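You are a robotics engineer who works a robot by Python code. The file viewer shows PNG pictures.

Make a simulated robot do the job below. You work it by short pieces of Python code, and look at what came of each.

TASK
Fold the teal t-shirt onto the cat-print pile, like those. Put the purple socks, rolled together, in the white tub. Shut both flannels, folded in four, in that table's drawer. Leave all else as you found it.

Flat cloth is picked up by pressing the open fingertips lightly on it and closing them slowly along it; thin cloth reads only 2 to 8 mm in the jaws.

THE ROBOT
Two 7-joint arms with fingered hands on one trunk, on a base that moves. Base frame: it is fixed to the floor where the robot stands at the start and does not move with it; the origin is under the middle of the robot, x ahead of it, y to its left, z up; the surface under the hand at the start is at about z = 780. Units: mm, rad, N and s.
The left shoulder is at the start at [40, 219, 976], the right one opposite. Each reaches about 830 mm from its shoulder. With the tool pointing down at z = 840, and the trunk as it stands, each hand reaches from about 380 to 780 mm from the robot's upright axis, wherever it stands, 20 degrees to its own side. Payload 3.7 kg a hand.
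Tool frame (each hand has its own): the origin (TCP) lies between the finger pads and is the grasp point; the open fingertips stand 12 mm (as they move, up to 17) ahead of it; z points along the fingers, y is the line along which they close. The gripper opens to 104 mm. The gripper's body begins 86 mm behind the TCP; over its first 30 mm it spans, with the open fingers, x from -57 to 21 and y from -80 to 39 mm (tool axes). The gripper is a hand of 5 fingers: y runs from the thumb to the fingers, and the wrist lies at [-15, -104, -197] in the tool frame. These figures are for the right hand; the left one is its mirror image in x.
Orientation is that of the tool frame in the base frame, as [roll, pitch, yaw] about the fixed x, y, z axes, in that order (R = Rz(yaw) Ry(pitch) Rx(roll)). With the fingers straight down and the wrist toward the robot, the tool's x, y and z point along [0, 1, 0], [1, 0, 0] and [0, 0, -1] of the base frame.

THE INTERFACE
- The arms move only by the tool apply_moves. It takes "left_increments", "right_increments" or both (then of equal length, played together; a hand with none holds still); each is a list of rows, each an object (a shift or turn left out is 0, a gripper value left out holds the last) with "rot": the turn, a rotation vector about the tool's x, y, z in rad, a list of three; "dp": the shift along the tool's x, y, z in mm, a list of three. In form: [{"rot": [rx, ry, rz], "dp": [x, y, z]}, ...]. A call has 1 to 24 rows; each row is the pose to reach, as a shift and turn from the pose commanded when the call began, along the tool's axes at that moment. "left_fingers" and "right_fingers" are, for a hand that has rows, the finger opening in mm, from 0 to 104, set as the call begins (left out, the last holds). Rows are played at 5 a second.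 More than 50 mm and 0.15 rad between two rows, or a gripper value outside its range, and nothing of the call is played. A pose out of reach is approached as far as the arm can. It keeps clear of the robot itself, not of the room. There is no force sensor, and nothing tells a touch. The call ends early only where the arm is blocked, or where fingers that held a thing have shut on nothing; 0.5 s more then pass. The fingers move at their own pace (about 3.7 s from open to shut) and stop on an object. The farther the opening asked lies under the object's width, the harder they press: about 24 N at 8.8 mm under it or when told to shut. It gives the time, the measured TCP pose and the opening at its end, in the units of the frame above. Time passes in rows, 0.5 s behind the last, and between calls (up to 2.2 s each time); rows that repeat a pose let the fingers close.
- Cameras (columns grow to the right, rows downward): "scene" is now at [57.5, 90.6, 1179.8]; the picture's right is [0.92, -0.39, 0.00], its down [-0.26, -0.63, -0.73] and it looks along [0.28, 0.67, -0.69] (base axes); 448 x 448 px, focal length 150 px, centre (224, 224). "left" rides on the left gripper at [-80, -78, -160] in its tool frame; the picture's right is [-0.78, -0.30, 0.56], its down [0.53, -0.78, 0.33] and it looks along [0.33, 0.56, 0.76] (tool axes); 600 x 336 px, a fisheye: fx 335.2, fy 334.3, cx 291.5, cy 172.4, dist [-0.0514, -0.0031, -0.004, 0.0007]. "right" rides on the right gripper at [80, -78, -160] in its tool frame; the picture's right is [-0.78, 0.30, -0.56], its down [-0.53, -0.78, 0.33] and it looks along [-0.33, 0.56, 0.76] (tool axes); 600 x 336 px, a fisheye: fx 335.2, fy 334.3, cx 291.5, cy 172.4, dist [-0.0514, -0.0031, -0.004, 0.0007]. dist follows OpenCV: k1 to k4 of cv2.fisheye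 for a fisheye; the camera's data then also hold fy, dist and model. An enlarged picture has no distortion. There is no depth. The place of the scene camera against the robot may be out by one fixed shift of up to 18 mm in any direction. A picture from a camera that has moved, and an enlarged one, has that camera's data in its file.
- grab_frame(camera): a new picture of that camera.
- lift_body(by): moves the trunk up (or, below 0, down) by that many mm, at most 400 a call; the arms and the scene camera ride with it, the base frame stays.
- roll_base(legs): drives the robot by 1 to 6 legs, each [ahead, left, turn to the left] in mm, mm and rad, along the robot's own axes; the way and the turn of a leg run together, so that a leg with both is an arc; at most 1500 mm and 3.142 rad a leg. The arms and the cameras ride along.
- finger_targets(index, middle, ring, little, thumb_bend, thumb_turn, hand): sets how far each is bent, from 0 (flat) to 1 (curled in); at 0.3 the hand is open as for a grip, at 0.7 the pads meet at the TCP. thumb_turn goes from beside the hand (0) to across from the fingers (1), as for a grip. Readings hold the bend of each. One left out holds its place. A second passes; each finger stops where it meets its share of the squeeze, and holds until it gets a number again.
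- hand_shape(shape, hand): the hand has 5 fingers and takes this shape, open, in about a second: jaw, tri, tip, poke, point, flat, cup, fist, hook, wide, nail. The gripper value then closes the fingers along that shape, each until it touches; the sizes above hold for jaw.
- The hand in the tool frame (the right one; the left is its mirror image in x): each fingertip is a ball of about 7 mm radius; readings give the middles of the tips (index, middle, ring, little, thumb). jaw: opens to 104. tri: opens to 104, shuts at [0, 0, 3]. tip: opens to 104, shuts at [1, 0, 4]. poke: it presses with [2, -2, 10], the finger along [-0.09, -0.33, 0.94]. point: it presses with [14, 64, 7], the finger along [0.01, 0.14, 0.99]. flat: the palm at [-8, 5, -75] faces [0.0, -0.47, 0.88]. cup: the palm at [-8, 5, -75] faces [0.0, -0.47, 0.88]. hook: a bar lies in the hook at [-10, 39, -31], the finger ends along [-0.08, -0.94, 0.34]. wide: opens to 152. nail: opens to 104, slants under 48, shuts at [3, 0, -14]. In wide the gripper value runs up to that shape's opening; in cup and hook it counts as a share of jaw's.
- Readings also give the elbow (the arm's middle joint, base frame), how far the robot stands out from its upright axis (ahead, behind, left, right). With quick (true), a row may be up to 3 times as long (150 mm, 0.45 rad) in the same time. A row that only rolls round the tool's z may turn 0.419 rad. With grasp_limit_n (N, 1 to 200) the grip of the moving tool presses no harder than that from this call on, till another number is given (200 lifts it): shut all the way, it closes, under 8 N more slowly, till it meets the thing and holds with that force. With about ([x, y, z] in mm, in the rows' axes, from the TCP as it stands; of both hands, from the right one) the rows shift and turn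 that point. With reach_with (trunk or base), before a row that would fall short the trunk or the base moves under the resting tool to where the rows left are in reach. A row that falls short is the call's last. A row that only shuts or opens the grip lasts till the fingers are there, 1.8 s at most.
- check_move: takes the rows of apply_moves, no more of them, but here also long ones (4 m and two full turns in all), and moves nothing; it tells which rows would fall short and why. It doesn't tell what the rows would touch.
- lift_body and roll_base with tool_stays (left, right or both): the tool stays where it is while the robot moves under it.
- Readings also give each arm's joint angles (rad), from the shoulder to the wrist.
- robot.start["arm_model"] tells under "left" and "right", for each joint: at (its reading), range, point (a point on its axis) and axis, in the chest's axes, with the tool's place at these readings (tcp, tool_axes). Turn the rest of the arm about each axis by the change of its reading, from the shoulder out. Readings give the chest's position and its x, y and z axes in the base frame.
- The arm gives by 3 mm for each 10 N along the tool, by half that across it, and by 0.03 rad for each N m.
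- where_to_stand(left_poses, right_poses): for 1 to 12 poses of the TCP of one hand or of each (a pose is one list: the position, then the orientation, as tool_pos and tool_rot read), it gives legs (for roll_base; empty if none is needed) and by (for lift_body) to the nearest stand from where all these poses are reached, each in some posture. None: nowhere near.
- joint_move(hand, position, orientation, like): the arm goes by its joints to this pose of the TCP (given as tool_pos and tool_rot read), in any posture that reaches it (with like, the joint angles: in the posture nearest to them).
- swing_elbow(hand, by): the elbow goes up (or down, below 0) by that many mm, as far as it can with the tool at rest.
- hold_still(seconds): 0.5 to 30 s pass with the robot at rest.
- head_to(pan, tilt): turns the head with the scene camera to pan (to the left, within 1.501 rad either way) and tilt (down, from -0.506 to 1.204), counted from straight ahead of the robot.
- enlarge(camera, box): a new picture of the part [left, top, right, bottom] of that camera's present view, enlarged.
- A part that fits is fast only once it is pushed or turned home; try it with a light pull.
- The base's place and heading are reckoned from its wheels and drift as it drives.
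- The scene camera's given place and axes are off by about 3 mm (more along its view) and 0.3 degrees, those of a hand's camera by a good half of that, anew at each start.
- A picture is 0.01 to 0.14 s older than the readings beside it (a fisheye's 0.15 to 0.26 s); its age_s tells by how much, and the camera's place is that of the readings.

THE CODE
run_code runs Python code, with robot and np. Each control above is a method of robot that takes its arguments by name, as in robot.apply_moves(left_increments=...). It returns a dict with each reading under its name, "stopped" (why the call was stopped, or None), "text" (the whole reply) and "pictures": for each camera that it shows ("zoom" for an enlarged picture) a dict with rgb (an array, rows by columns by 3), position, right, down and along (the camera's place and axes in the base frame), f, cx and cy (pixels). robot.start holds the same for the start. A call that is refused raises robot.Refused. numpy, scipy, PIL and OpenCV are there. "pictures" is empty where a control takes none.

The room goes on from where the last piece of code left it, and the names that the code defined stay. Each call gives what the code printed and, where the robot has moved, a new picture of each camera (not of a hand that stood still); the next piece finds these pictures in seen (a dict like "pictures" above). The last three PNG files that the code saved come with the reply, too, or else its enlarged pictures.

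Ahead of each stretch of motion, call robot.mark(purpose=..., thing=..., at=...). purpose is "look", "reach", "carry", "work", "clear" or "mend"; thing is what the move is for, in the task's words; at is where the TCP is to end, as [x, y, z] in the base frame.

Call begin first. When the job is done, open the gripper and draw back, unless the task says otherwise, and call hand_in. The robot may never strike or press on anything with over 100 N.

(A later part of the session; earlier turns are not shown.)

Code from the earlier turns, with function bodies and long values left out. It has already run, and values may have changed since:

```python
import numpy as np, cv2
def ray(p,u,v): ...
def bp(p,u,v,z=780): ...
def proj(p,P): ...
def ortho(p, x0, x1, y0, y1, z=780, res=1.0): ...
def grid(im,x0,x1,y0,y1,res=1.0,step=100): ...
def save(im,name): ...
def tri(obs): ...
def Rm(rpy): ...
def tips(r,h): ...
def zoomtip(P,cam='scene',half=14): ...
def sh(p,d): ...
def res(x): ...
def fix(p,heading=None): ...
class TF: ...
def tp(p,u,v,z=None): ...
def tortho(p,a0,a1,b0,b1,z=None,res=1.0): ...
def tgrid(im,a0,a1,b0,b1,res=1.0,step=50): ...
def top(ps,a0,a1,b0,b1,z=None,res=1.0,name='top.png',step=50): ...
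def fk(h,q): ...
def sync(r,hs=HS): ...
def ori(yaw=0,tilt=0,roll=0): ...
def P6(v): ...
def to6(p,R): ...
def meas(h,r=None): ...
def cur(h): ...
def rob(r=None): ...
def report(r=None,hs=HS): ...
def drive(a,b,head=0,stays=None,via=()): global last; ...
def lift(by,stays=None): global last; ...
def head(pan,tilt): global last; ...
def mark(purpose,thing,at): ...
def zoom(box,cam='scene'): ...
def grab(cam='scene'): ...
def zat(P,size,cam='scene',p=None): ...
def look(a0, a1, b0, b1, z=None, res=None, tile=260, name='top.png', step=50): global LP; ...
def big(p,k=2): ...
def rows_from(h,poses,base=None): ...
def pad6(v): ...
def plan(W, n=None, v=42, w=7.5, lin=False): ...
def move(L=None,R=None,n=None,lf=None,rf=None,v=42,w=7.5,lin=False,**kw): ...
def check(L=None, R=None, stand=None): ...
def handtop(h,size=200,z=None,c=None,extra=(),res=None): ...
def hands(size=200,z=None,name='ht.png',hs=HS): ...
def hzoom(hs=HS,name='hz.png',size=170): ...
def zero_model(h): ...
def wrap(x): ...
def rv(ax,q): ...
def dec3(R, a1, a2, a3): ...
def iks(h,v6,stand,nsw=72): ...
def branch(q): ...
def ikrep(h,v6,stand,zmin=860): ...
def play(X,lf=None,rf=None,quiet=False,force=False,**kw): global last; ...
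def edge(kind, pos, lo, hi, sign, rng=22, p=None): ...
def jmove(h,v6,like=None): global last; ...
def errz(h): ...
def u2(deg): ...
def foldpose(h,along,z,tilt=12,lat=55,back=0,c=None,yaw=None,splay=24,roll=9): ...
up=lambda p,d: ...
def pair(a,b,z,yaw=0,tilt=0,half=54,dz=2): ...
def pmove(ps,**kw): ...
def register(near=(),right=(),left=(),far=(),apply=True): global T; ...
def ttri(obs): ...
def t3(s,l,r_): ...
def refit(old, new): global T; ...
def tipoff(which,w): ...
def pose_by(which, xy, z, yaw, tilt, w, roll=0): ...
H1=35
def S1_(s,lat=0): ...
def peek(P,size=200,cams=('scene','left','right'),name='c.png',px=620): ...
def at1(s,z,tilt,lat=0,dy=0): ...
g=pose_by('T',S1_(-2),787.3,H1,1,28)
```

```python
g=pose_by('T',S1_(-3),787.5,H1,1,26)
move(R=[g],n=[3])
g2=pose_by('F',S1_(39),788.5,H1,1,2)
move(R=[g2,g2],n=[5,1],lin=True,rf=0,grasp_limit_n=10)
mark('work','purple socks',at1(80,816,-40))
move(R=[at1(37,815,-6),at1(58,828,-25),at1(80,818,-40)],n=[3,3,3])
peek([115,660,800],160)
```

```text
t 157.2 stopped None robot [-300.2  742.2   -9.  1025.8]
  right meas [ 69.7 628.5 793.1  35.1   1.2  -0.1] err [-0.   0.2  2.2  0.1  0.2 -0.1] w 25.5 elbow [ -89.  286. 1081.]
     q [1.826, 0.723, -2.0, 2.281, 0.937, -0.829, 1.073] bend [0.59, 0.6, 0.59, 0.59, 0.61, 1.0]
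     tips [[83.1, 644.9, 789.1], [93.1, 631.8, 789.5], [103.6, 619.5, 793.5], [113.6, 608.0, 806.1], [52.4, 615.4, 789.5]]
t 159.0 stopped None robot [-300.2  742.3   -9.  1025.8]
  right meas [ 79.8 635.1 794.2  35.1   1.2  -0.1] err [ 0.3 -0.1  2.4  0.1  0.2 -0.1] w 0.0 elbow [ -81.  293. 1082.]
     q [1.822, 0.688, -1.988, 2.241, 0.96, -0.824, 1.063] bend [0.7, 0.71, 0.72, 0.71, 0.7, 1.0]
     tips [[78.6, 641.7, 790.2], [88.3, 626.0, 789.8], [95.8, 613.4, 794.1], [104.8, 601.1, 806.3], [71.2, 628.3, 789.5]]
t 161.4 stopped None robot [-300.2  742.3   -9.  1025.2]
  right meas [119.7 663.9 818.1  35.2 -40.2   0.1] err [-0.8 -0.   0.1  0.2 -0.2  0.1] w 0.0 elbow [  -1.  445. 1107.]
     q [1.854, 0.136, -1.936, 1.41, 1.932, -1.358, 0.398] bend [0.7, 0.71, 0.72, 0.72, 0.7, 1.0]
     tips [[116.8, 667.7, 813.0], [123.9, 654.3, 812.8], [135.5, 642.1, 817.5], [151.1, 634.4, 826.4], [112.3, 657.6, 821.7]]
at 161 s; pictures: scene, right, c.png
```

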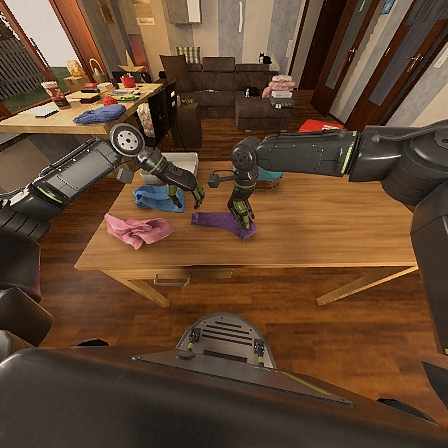

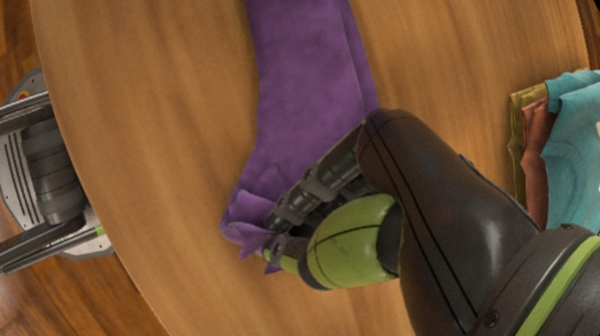

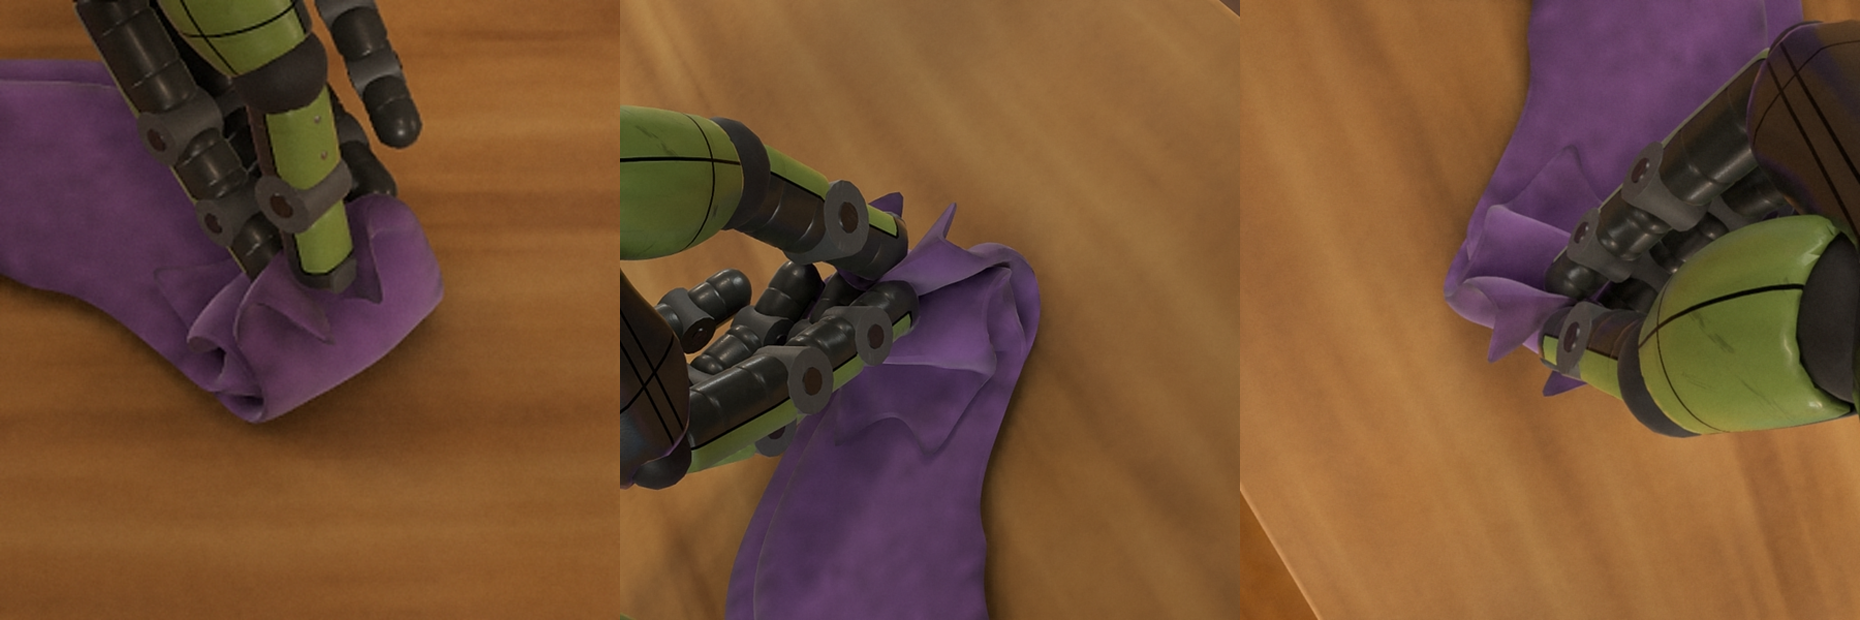

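```python
move(R=[pose_by('T',S1_(80),815,H1,-20,0),pose_by('T',S1_(84),805,H1,5,0)],n=[3,4],quiet=True)
move(R=[pose_by('T',S1_(85),803,H1,12,16),pose_by('T',S1_(88),802,H1,14,30)],n=[3,3],rf=30,lin=True)
peek([120,665,800],150)
```

```text
t 165.0 stopped None robot [-300.2  742.3   -9.  1024.7]
  right meas [144.3 680.6 811.   34.9  14.1   0. ] err [-0.5 -0.3  0.5 -0.1  0.1  0. ] w 31.3 elbow [ -57.  316. 1064.]
     q [1.737, 0.593, -1.929, 2.107, 0.679, -0.735, 1.232] bend [0.59, 0.58, 0.59, 0.59, 0.58, 1.0]
     tips [[158.6, 698.1, 812.5], [169.1, 684.1, 812.6], [178.5, 670.8, 816.6], [186.3, 657.7, 829.1], [126.3, 668.0, 802.2]]
at 165 s; pictures: scene, right, c.png
```

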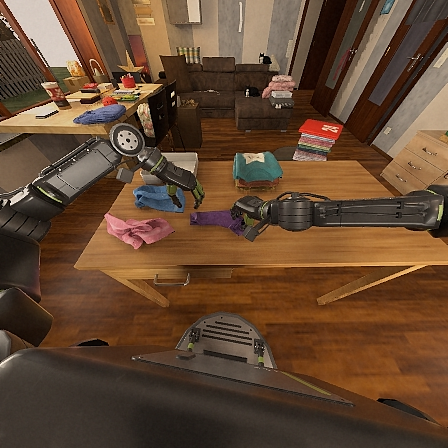

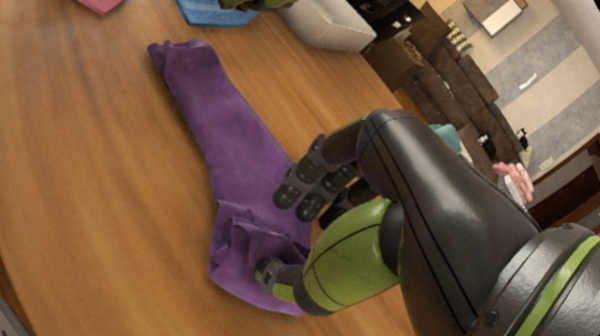

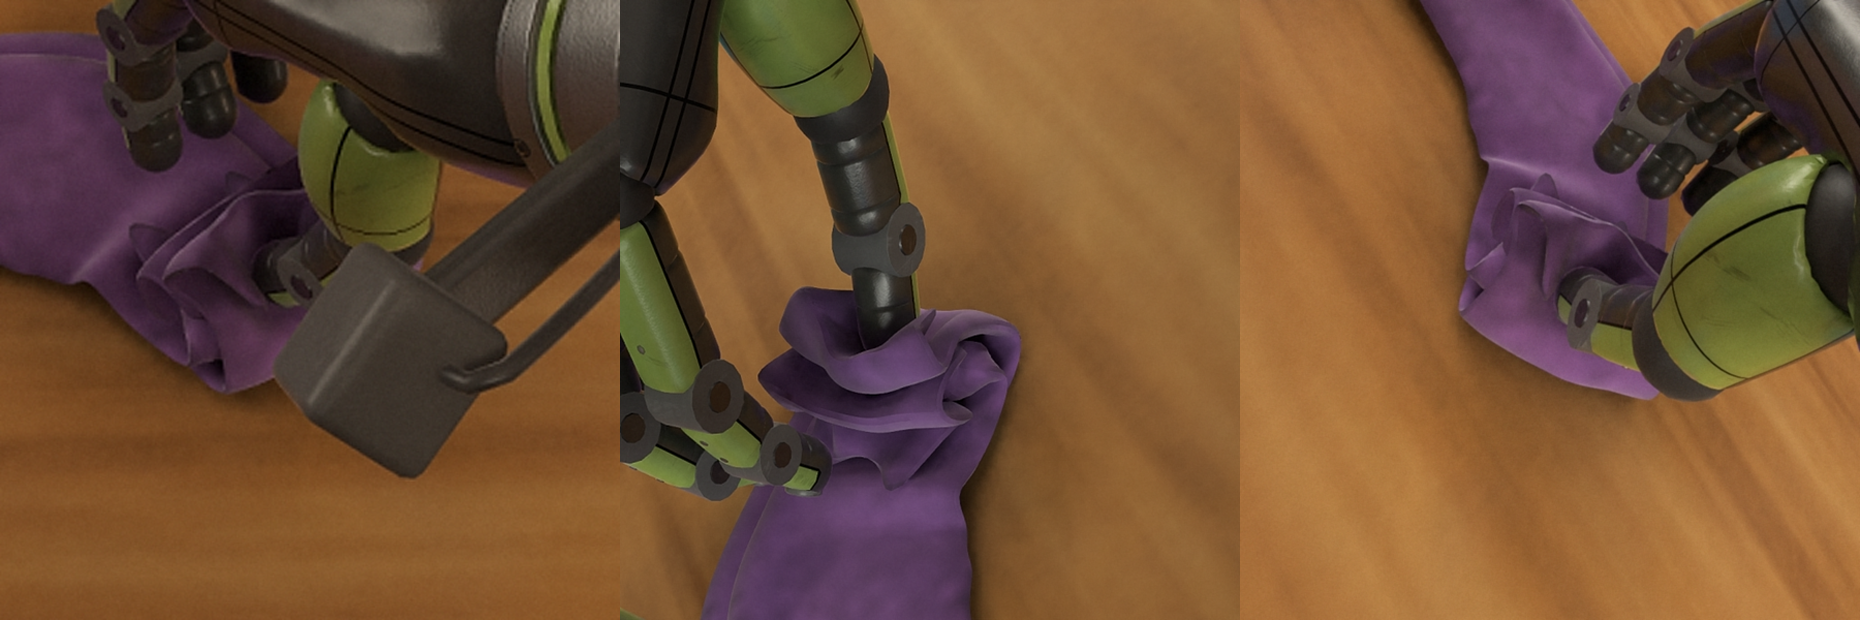

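```python
move(R=[pose_by('T',S1_(98),805,H1,14,30),pose_by('T',S1_(116),807,H1,14,30),pose_by('T',S1_(116),838,H1,10,30)],n=[2,3,2])
peek([130,670,800],150)
look(20,260,580,900,z=792,res=0.45)
```

```text
t 166.9 stopped None robot [-300.2  742.3   -9.  1026.4]
  right meas [167.4 697.6 845.2  35.    9.8   0.1] err [-0.7  0.4  0.3 -0.  -0.2  0.1] w 31.3 elbow [ -44.  349. 1115.]
     q [1.902, 0.468, -1.969, 1.967, 0.998, -0.681, 1.11] bend [0.59, 0.58, 0.59, 0.59, 0.58, 1.0]
     tips [[181.8, 715.2, 845.0], [192.3, 701.2, 845.1], [202.0, 688.1, 849.0], [210.5, 675.5, 861.5], [149.0, 684.7, 838.1]]
at 167 s; pictures: scene, right, c.png, top.png
```

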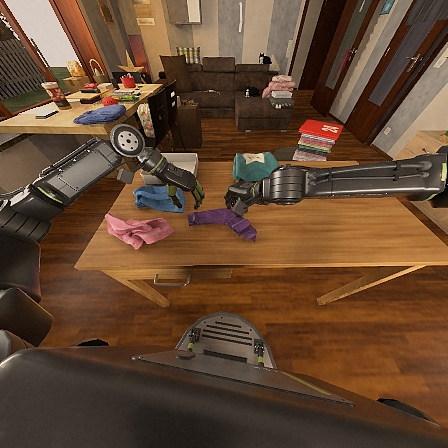

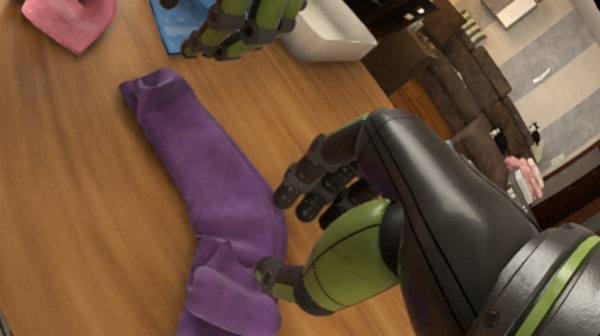

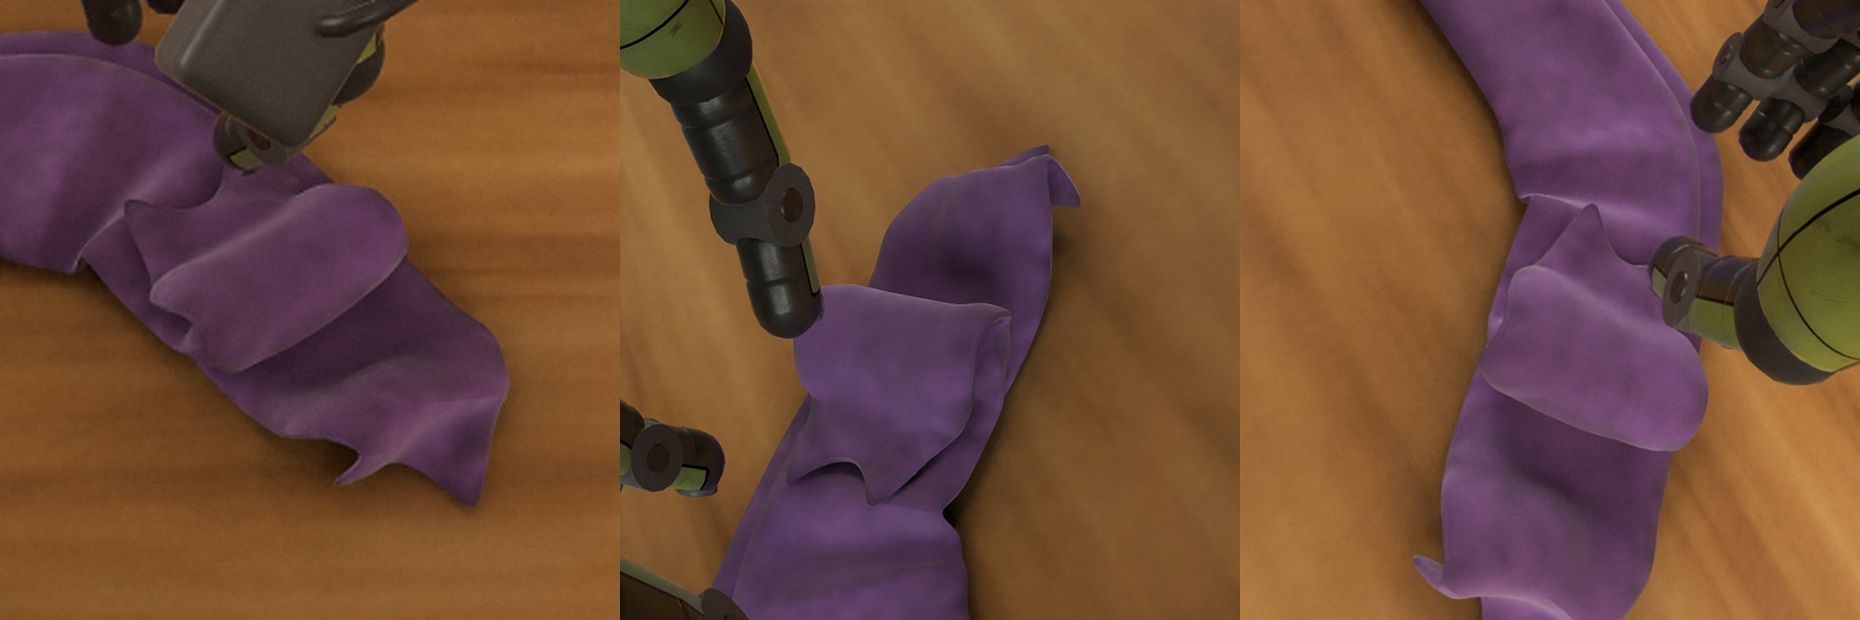

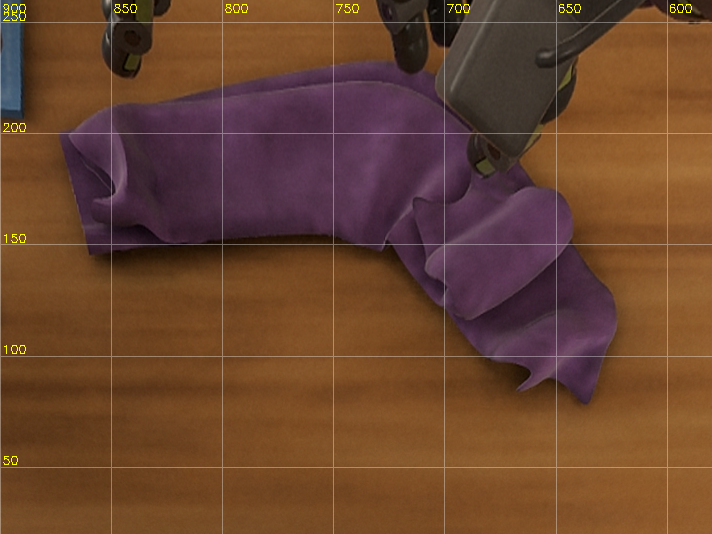

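```python
O1=np.array([96,642.]); H1=35
def lpin(s,lat,z,tilt=25,w=10): return pose_by('F',S1_(s,lat),z,H1-90,tilt,w)
ikrep('left',lpin(80,20,800),rob())
mark('mend','purple socks',pose_by('T',S1_(-10,-2),787.5,H1,1,24))
g=pose_by('T',S1_(-11,-2),787.5,H1,1,24)
move(L=[lpin(95,115,865,15),lpin(90,105,860,20),lpin(90,105,860,20)],R=[up(g,45),up(g,24),up(g,22)],n=[4,2,1],lf=10,rf=24)
hands(z=790,size=180,hs=('right',)); peek([120,660,795],160)
```

```text
left [142, 715, 798, -55, 25, 0] D=306  | N+ m=0.35 q=[0.8, 0.8, -1.0, 2.2, -2.5, 0.8, -2.6] | N- m=1.29 q=[1.0, 0.9, -1.3, 2.2, 0.6, -0.7, 0.7] | F+ m=0.01 q=[-1.1, 2.6, 0.6, 2.2, 2.8, 0.6, -0.9] | F- m=0.02 q=[-1.1, 2.5, 0.7, 2.2, -0.3, -0.6, 2.1]
t 170.3 stopped None robot [-300.2  742.3   -9.  1025.2]
  left meas [101.7 790.1 858.9 -54.9  20.    0. ] err [-0.1 -0.5  0.1  0.1 -0.  -0. ] w 9.0 elbow [ -61. 1213.  964.]
     q [1.042, 1.173, -1.056, 2.44, 0.993, -0.836, 0.555] bend [0.66, 0.66, 0.66, 0.66, 0.67, 1.0]
     tips [[103.5, 776.4, 859.3], [117.7, 786.1, 859.8], [130.7, 796.3, 863.0], [142.1, 807.1, 875.5], [95.4, 799.3, 851.9]]
  right meas [103.7 645.1 813.   35.3   1.1   0.1] err [-0.8 -0.4  0.2  0.3  0.1  0.1] w 24.2 elbow [ -73.  314. 1117.]
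     q [1.948, 0.602, -2.058, 2.147, 1.087, -0.731, 1.038] bend [0.61, 0.61, 0.61, 0.61, 0.61, 1.0]
     tips [[115.9, 661.3, 809.0], [125.4, 647.0, 809.6], [135.2, 634.2, 813.3], [147.0, 622.9, 824.5], [87.4, 633.7, 809.4]]
at 170 s; pictures: scene, right, left, ht.png, c.png
```

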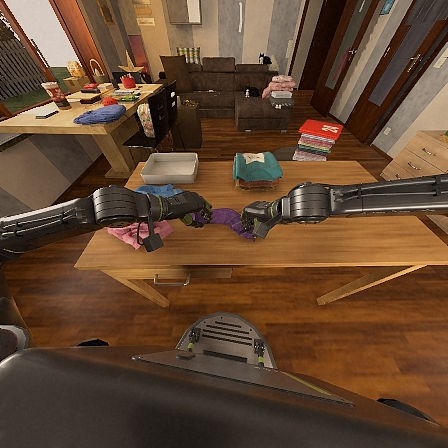

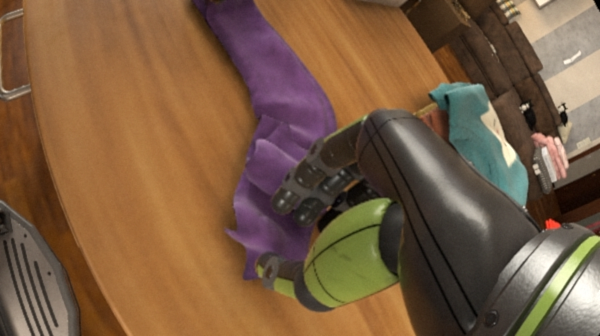

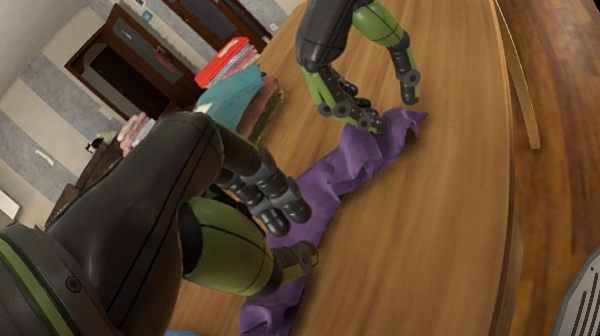

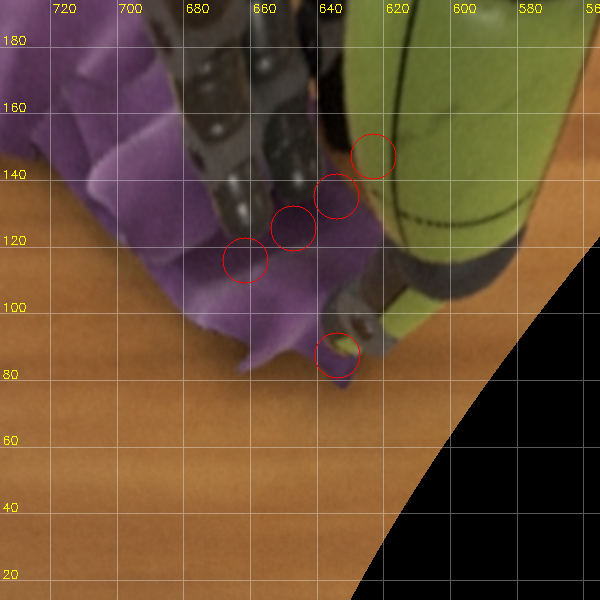

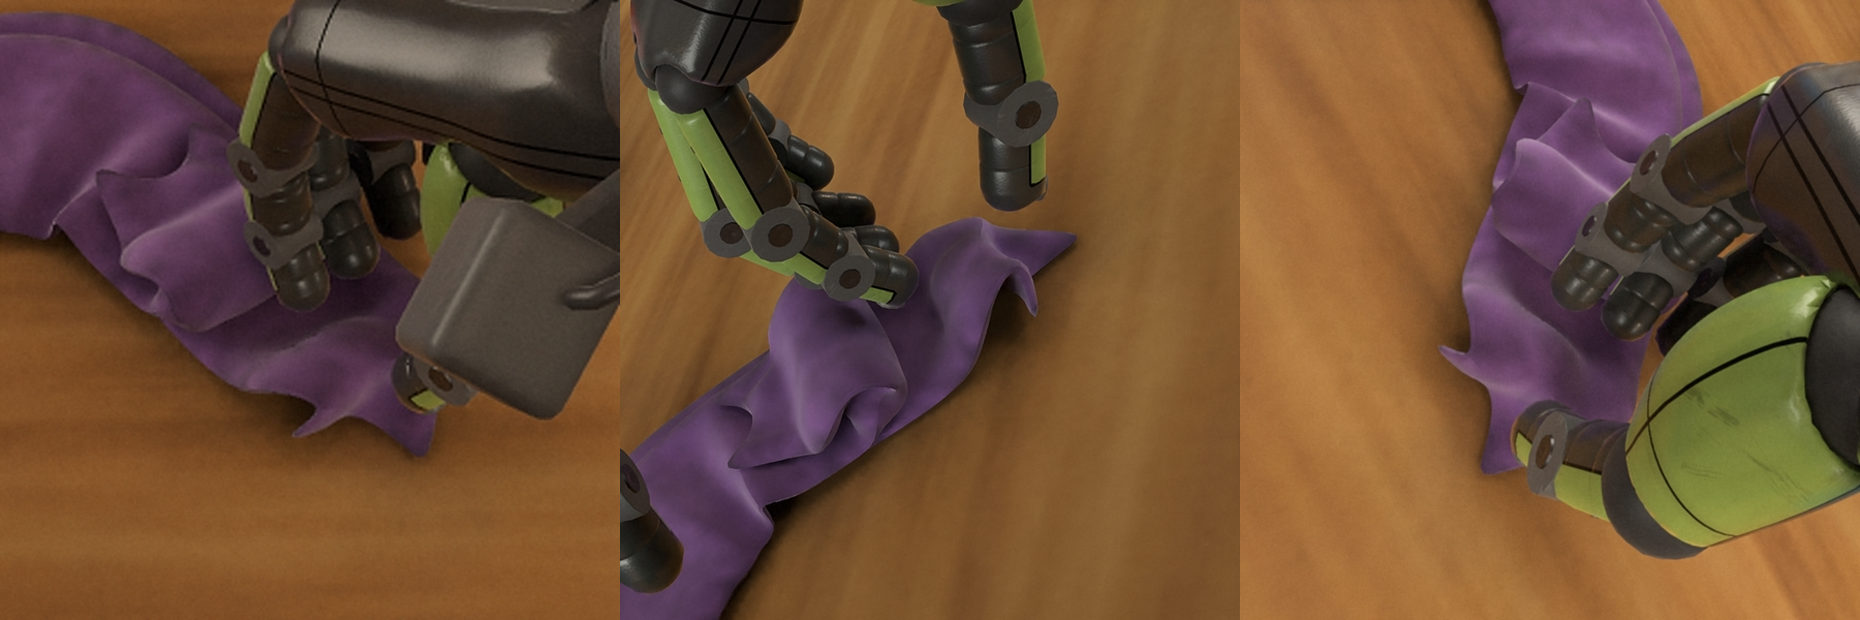

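```python
g=pose_by('T',S1_(-14,6),787.5,H1,1,24)
move(R=[up(g,14),g],n=[1,2],quiet=True)
g2=pose_by('F',S1_(26,6),788.5,H1,1,2)
move(R=[g2,g2],n=[5,1],lin=True,rf=0,grasp_limit_n=10,quiet=True)
mark('work','purple socks',at1(78,812,0))
move(R=[at1(22,818,-5,5),at1(48,836,-15,2),at1(76,828,-15,-2),at1(82,815,0,-4)],n=[3,3,3,3])
peek([150,680,800],160)
```

```text
t 175.7 stopped None robot [-300.2  742.2   -9.  1024.7]
  right meas [165.3 685.4 815.4  34.8   0.3   0. ] err [-0.1 -0.3  0.4 -0.2  0.3  0. ] w 0.0 elbow [ -36.  372. 1128.]
     q [1.951, 0.386, -2.07, 1.862, 1.272, -0.656, 0.927] bend [0.69, 0.71, 0.72, 0.72, 0.7, 1.0]
     tips [[162.5, 693.1, 811.2], [173.7, 677.4, 810.7], [180.4, 662.7, 814.9], [190.7, 650.9, 827.2], [157.2, 679.9, 811.1]]
at 176 s; pictures: scene, right, c.png
```

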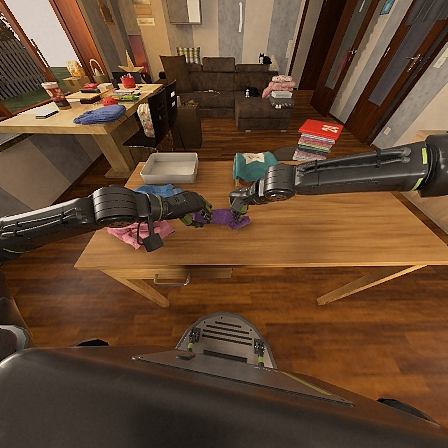

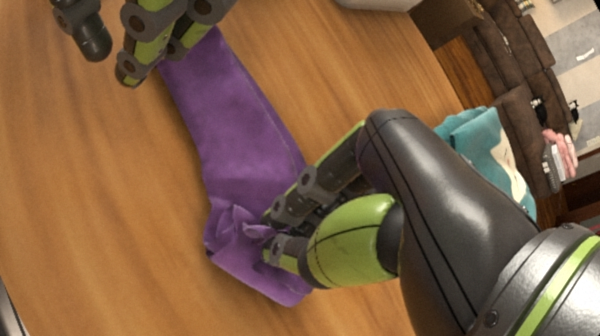

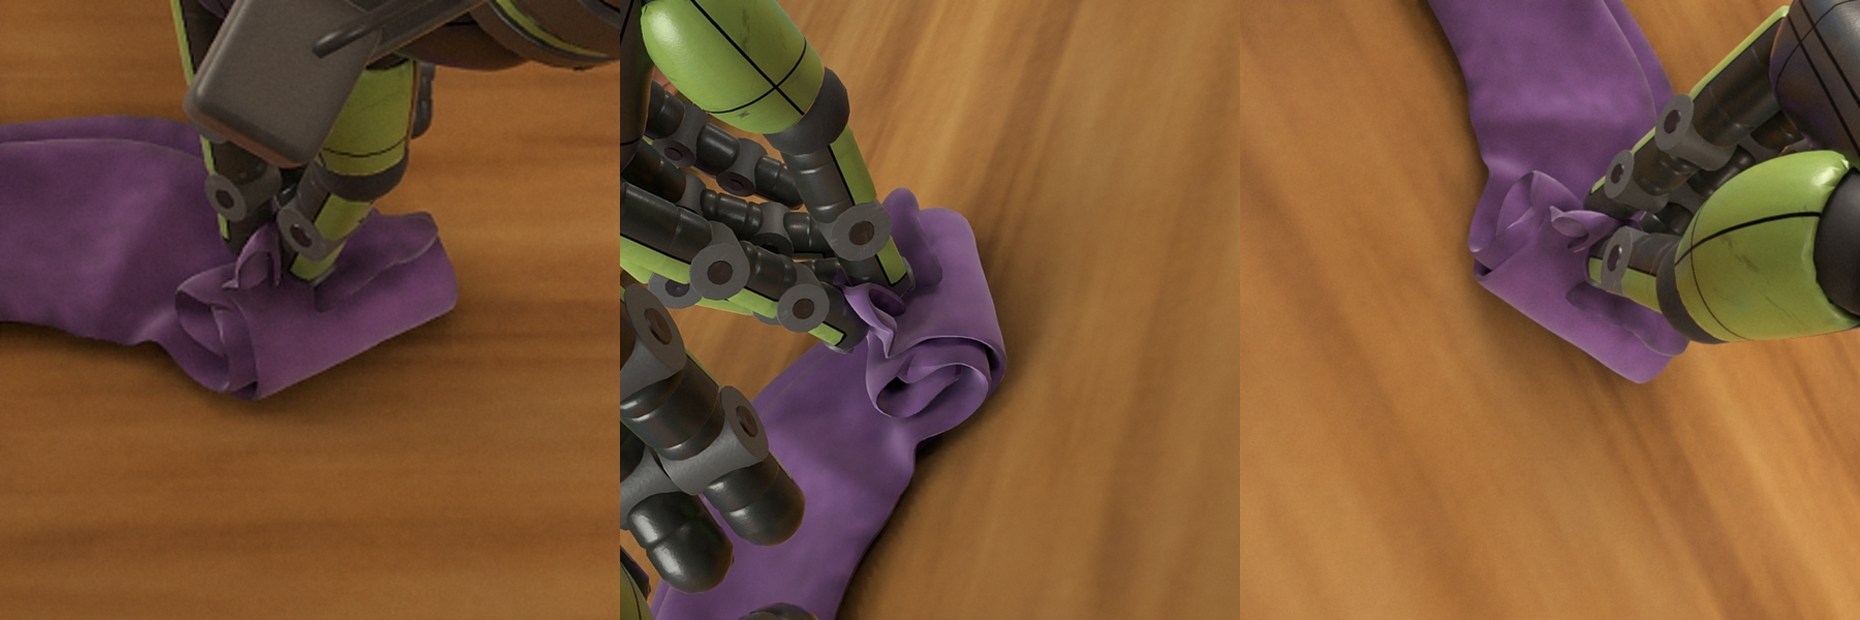

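```python
rp=pose_by('T',S1_(74,-7),804,H1,8,0,roll=8); rp2=pose_by('T',S1_(74,-7),803,H1,14,24,roll=12)
Lw=[lpin(75,60,835),lpin(73,24,822),lpin(73,22,801)]
check(L=Lw,R=[rp,rp2,rp2])
move(R=[rp],n=[2],quiet=True)
move(L=Lw,R=[rp2,rp2,rp2],n=[4,3,3],rf=24)
peek([150,680,800],160,cams=('scene','right'))
```

```text
every row is in reach
left fingertips at the last pose, as now bent (base frame): [[397.0, 526.0, 800.0], [407.0, 540.0, 800.0], [416.0, 555.0, 804.0], [421.0, 569.0, 816.0], [382.0, 544.0, 790.0]]
right fingertips at the last pose, as now bent (base frame): [[431.0, 539.0, 809.0], [447.0, 529.0, 806.0], [459.0, 517.0, 805.0], [474.0, 507.0, 814.0], [431.0, 524.0, 805.0]]
t 179.1 stopped None robot [-300.2  742.3   -9.  1024.7]
  left meas [135.4 712.2 798.3 -54.8  24.8  -0.1] err [-0.1 -0.6 -0.4  0.2 -0.2 -0.1] w 9.0 elbow [ -21. 1148.  891.]
     q [0.876, 0.86, -1.126, 2.248, 0.593, -0.799, 0.642] bend [0.66, 0.66, 0.66, 0.66, 0.67, 1.0]
     tips [[137.2, 698.5, 799.8], [151.4, 708.3, 800.2], [164.2, 718.7, 803.3], [175.0, 730.4, 815.5], [129.4, 720.8, 790.3]]
  right meas [176.1 688.  811.1  35.   14.1  12.1] err [-0.2 -0.9  0.4  0.   0.1  0.1] w 23.7 elbow [ -55.  319. 1068.]
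     q [1.756, 0.576, -1.984, 1.888, 1.011, -0.401, 1.014] bend [0.61, 0.61, 0.61, 0.61, 0.61, 1.0]
     tips [[187.8, 704.0, 812.9], [198.0, 691.6, 810.3], [207.6, 677.7, 809.4], [219.2, 663.5, 818.8], [160.4, 678.5, 802.8]]
at 179 s; pictures: scene, right, left, c.png
```

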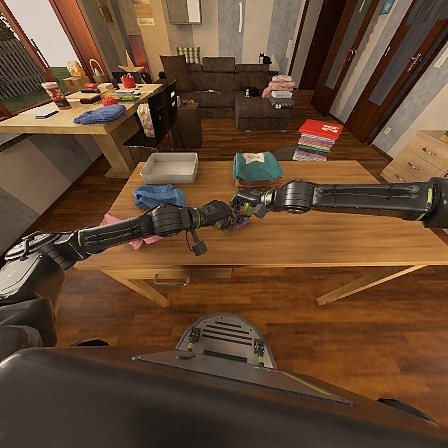

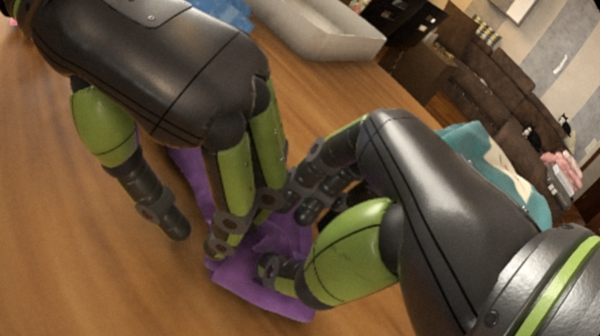

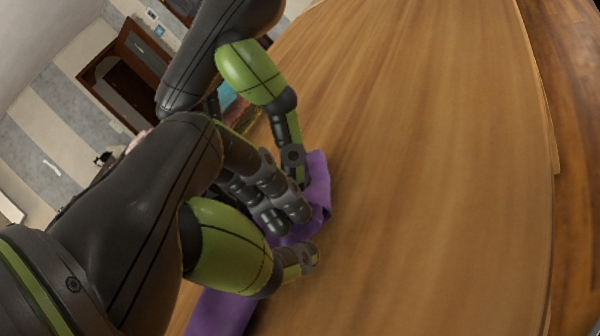

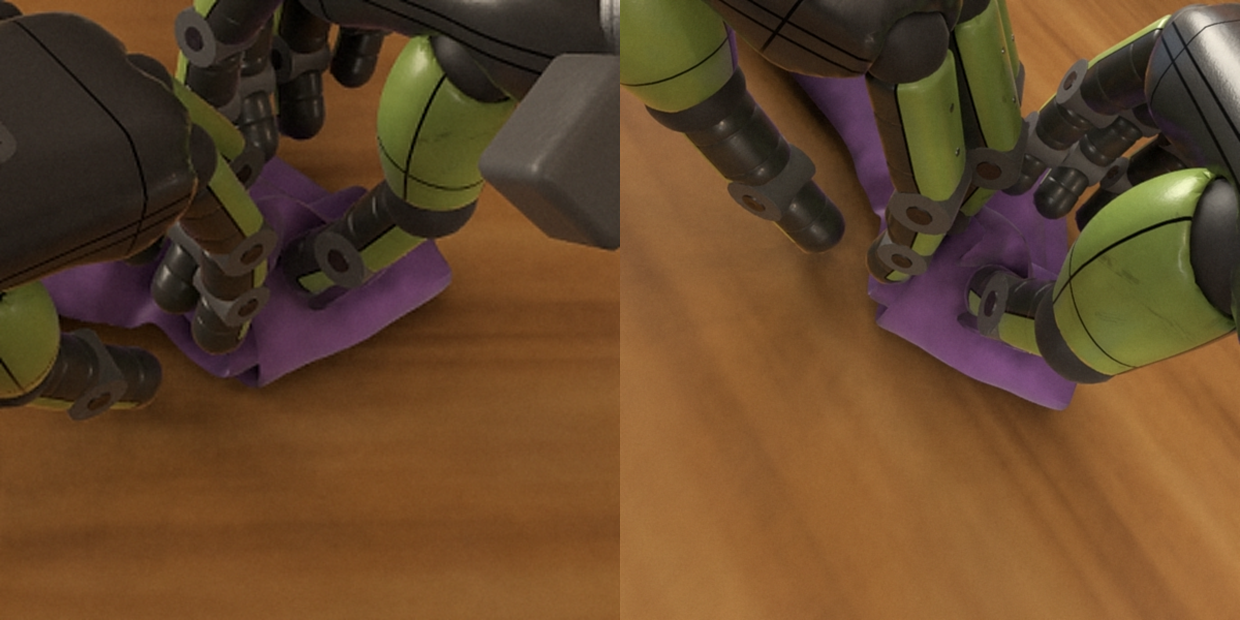

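```python
rp3=pose_by('T',S1_(74,-9),803,H1-6,14,24,roll=18)
Lw=[lpin(71,21,812),lpin(69,12,812),lpin(69,11,799)]
check(L=Lw,R=[rp3]*3)
move(L=Lw,R=[rp3]*3,n=[2,1,2])
peek([150,680,800],130,cams=('scene','right'))
```

```text
every row is in reach
left fingertips at the last pose, as now bent (base frame): [[404.0, 517.0, 798.0], [414.0, 531.0, 798.0], [423.0, 546.0, 802.0], [428.0, 560.0, 814.0], [388.0, 535.0, 788.0]]
right fingertips at the last pose, as now bent (base frame): [[447.0, 548.0, 814.0], [460.0, 538.0, 809.0], [474.0, 528.0, 806.0], [488.0, 517.0, 814.0], [427.0, 515.0, 803.0]]
t 181.3 stopped None robot [-300.2  742.3   -9.  1026.1]
  left meas [137.9 700.6 796.9 -54.8  24.8  -0.1] err [-0.7 -0.9  0.2  0.2 -0.2 -0.1] w 9.2 elbow [ -15. 1138.  885.]
     q [0.874, 0.813, -1.129, 2.222, 0.574, -0.819, 0.644] bend [0.66, 0.66, 0.66, 0.66, 0.67, 1.0]
     tips [[139.8, 686.9, 798.4], [155.3, 696.0, 798.5], [166.7, 707.2, 801.9], [177.5, 718.8, 814.1], [131.9, 709.3, 788.9]]
  right meas [178.4 686.  811.   28.9  13.9  17.9] err [-0.2  0.6  0.4 -0.1 -0.1 -0.1] w 26.9 elbow [ -59.  312. 1057.]
     q [1.709, 0.607, -1.951, 1.887, 0.974, -0.401, 1.124] bend [0.61, 0.61, 0.61, 0.61, 0.59, 1.0]
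     tips [[191.5, 700.7, 813.4], [200.4, 687.9, 809.2], [208.8, 673.4, 806.7], [219.7, 657.5, 814.3], [160.1, 677.4, 804.4]]
at 181 s; pictures: scene, right, left, c.png
```

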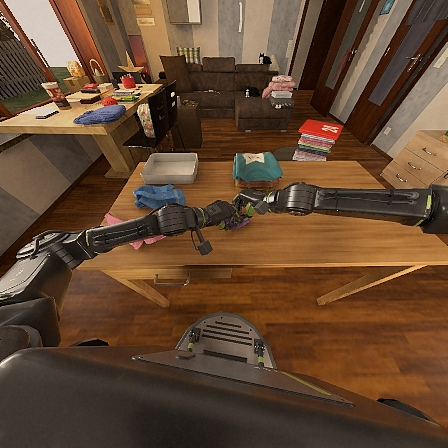

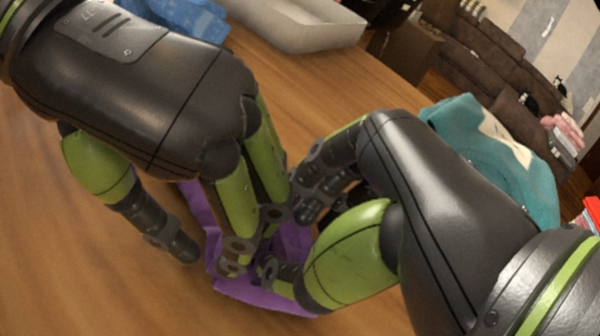

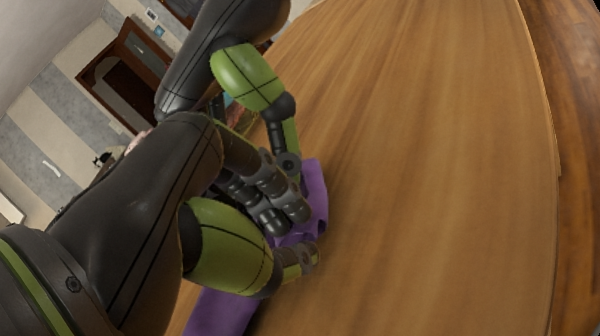

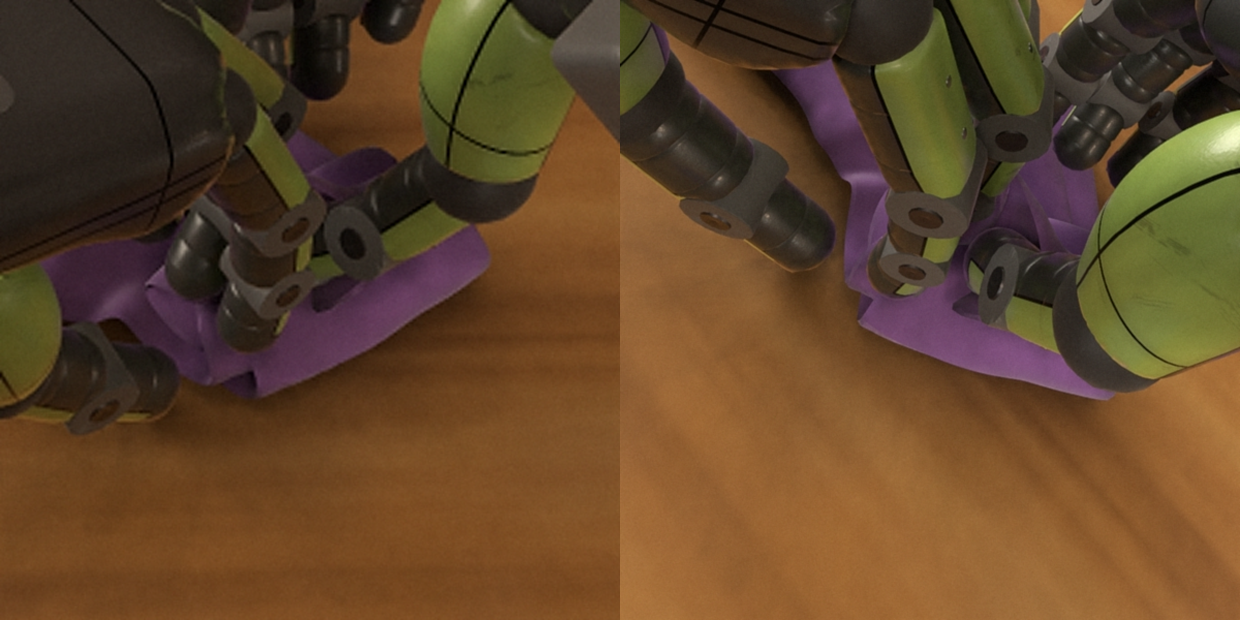

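```python
mark('reach','purple socks',at1(72,800,8,-12))
move(R=[pose_by('T',S1_(74,-16),828,H1-3,12,26,roll=18)],n=[2],quiet=True)
move(R=[pose_by('T',S1_(40,-18),826,H1,8,46,roll=16)],n=[4],rf=46)
peek([150,680,800],150,cams=('scene','right')); hands(z=798,size=160,hs=('right',))
```

```text
t 183.8 stopped None robot [-300.2  742.3   -9.  1026.4]
  right meas [164.  666.9 833.5  35.2   8.4  16. ] err [-0.4 -0.   0.3  0.2  0.4 -0. ] w 44.6 elbow [ -68.  320. 1117.]
     q [1.943, 0.578, -2.131, 1.866, 1.602, -0.33, 0.606] bend [0.52, 0.52, 0.52, 0.52, 0.53, 1.0]
     tips [[184.7, 689.3, 836.1], [194.2, 676.9, 831.4], [204.2, 662.4, 829.3], [216.2, 648.7, 838.0], [138.4, 650.3, 826.1]]
at 184 s; pictures: scene, right, c.png, ht.png
```

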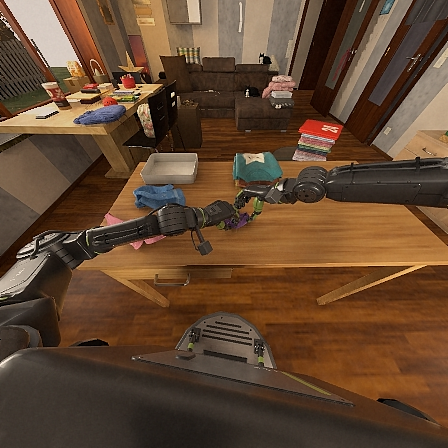

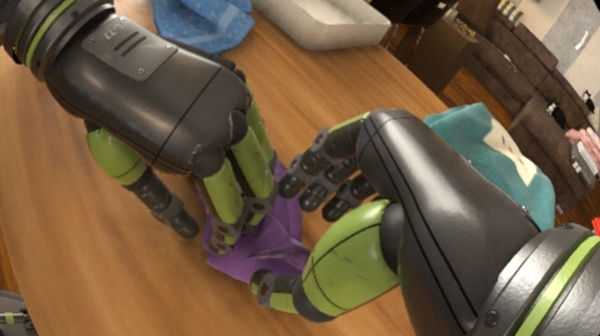

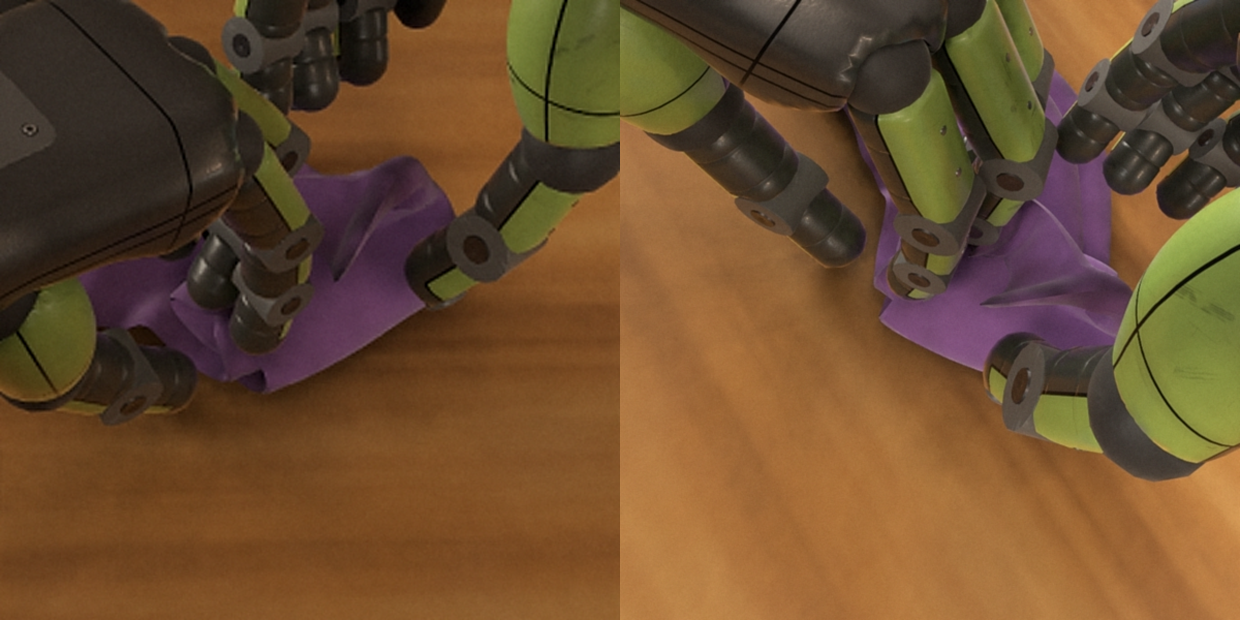

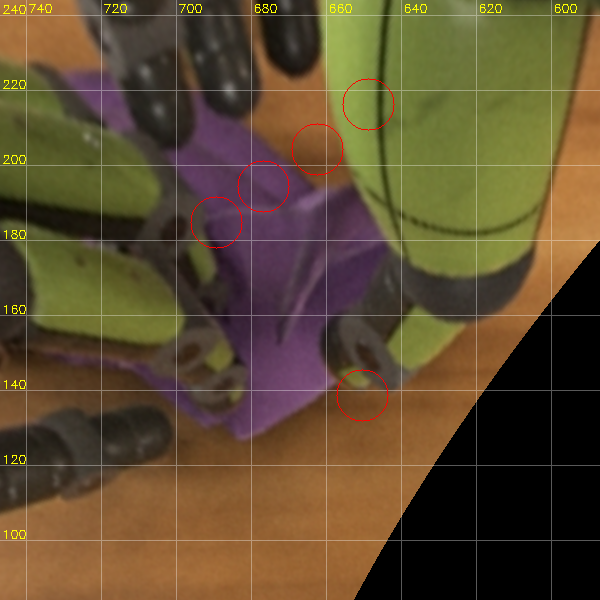

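```python
g=pose_by('T',S1_(33,-18),788.5,H1,7,45,roll=14)
move(R=[up(g,20),g],n=[2,3])
g1=pose_by('T',S1_(33,-17),788.5,H1,7,45,roll=12)
mark('clear','purple socks',lpin(90,110,865,20))
move(L=[lpin(69,16,828,22),lpin(95,110,868,12)],R=[g,g1],n=[2,3],quiet=True)
g2=pose_by('T',S1_(66,-14),789,H1+3,10,12,roll=4)
mark('work','purple socks',g2)
move(R=[g2,g2],n=[6,2],lin=True,rf=0,grasp_limit_n=9)
peek([160,685,800],150)
```

```text
t 185.3 stopped None robot [-300.2  742.3   -9.  1026.3]
  right meas [158.2 663.1 796.1  35.    6.9  13.9] err [-0.1  0.3  1.   0.  -0.1 -0.1] w 45.1 elbow [ -60.  320. 1096.]
     q [1.862, 0.572, -2.131, 1.88, 1.347, -0.351, 0.787] bend [0.52, 0.52, 0.52, 0.52, 0.53, 1.0]
     tips [[179.1, 685.4, 797.7], [188.5, 672.7, 793.6], [198.5, 658.1, 792.1], [210.3, 644.7, 801.3], [132.5, 646.4, 789.4]]
t 188.9 stopped None robot [-300.2  742.3   -9.  1025.7]
  right meas [168.9 677.4 797.1  38.   10.4   4. ] err [0.2 1.  2.7 0.  0.4 0. ] w 0.0 elbow [ -51.  328. 1081.]
     q [1.798, 0.541, -2.033, 1.92, 0.962, -0.497, 1.005] bend [0.66, 0.69, 0.71, 0.71, 0.7, 1.0]
     tips [[174.4, 689.7, 794.4], [180.6, 673.3, 792.1], [185.6, 655.3, 794.0], [197.9, 644.3, 807.0], [157.3, 669.4, 790.5]]
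at 190 s; pictures: scene, right, left, c.png
```

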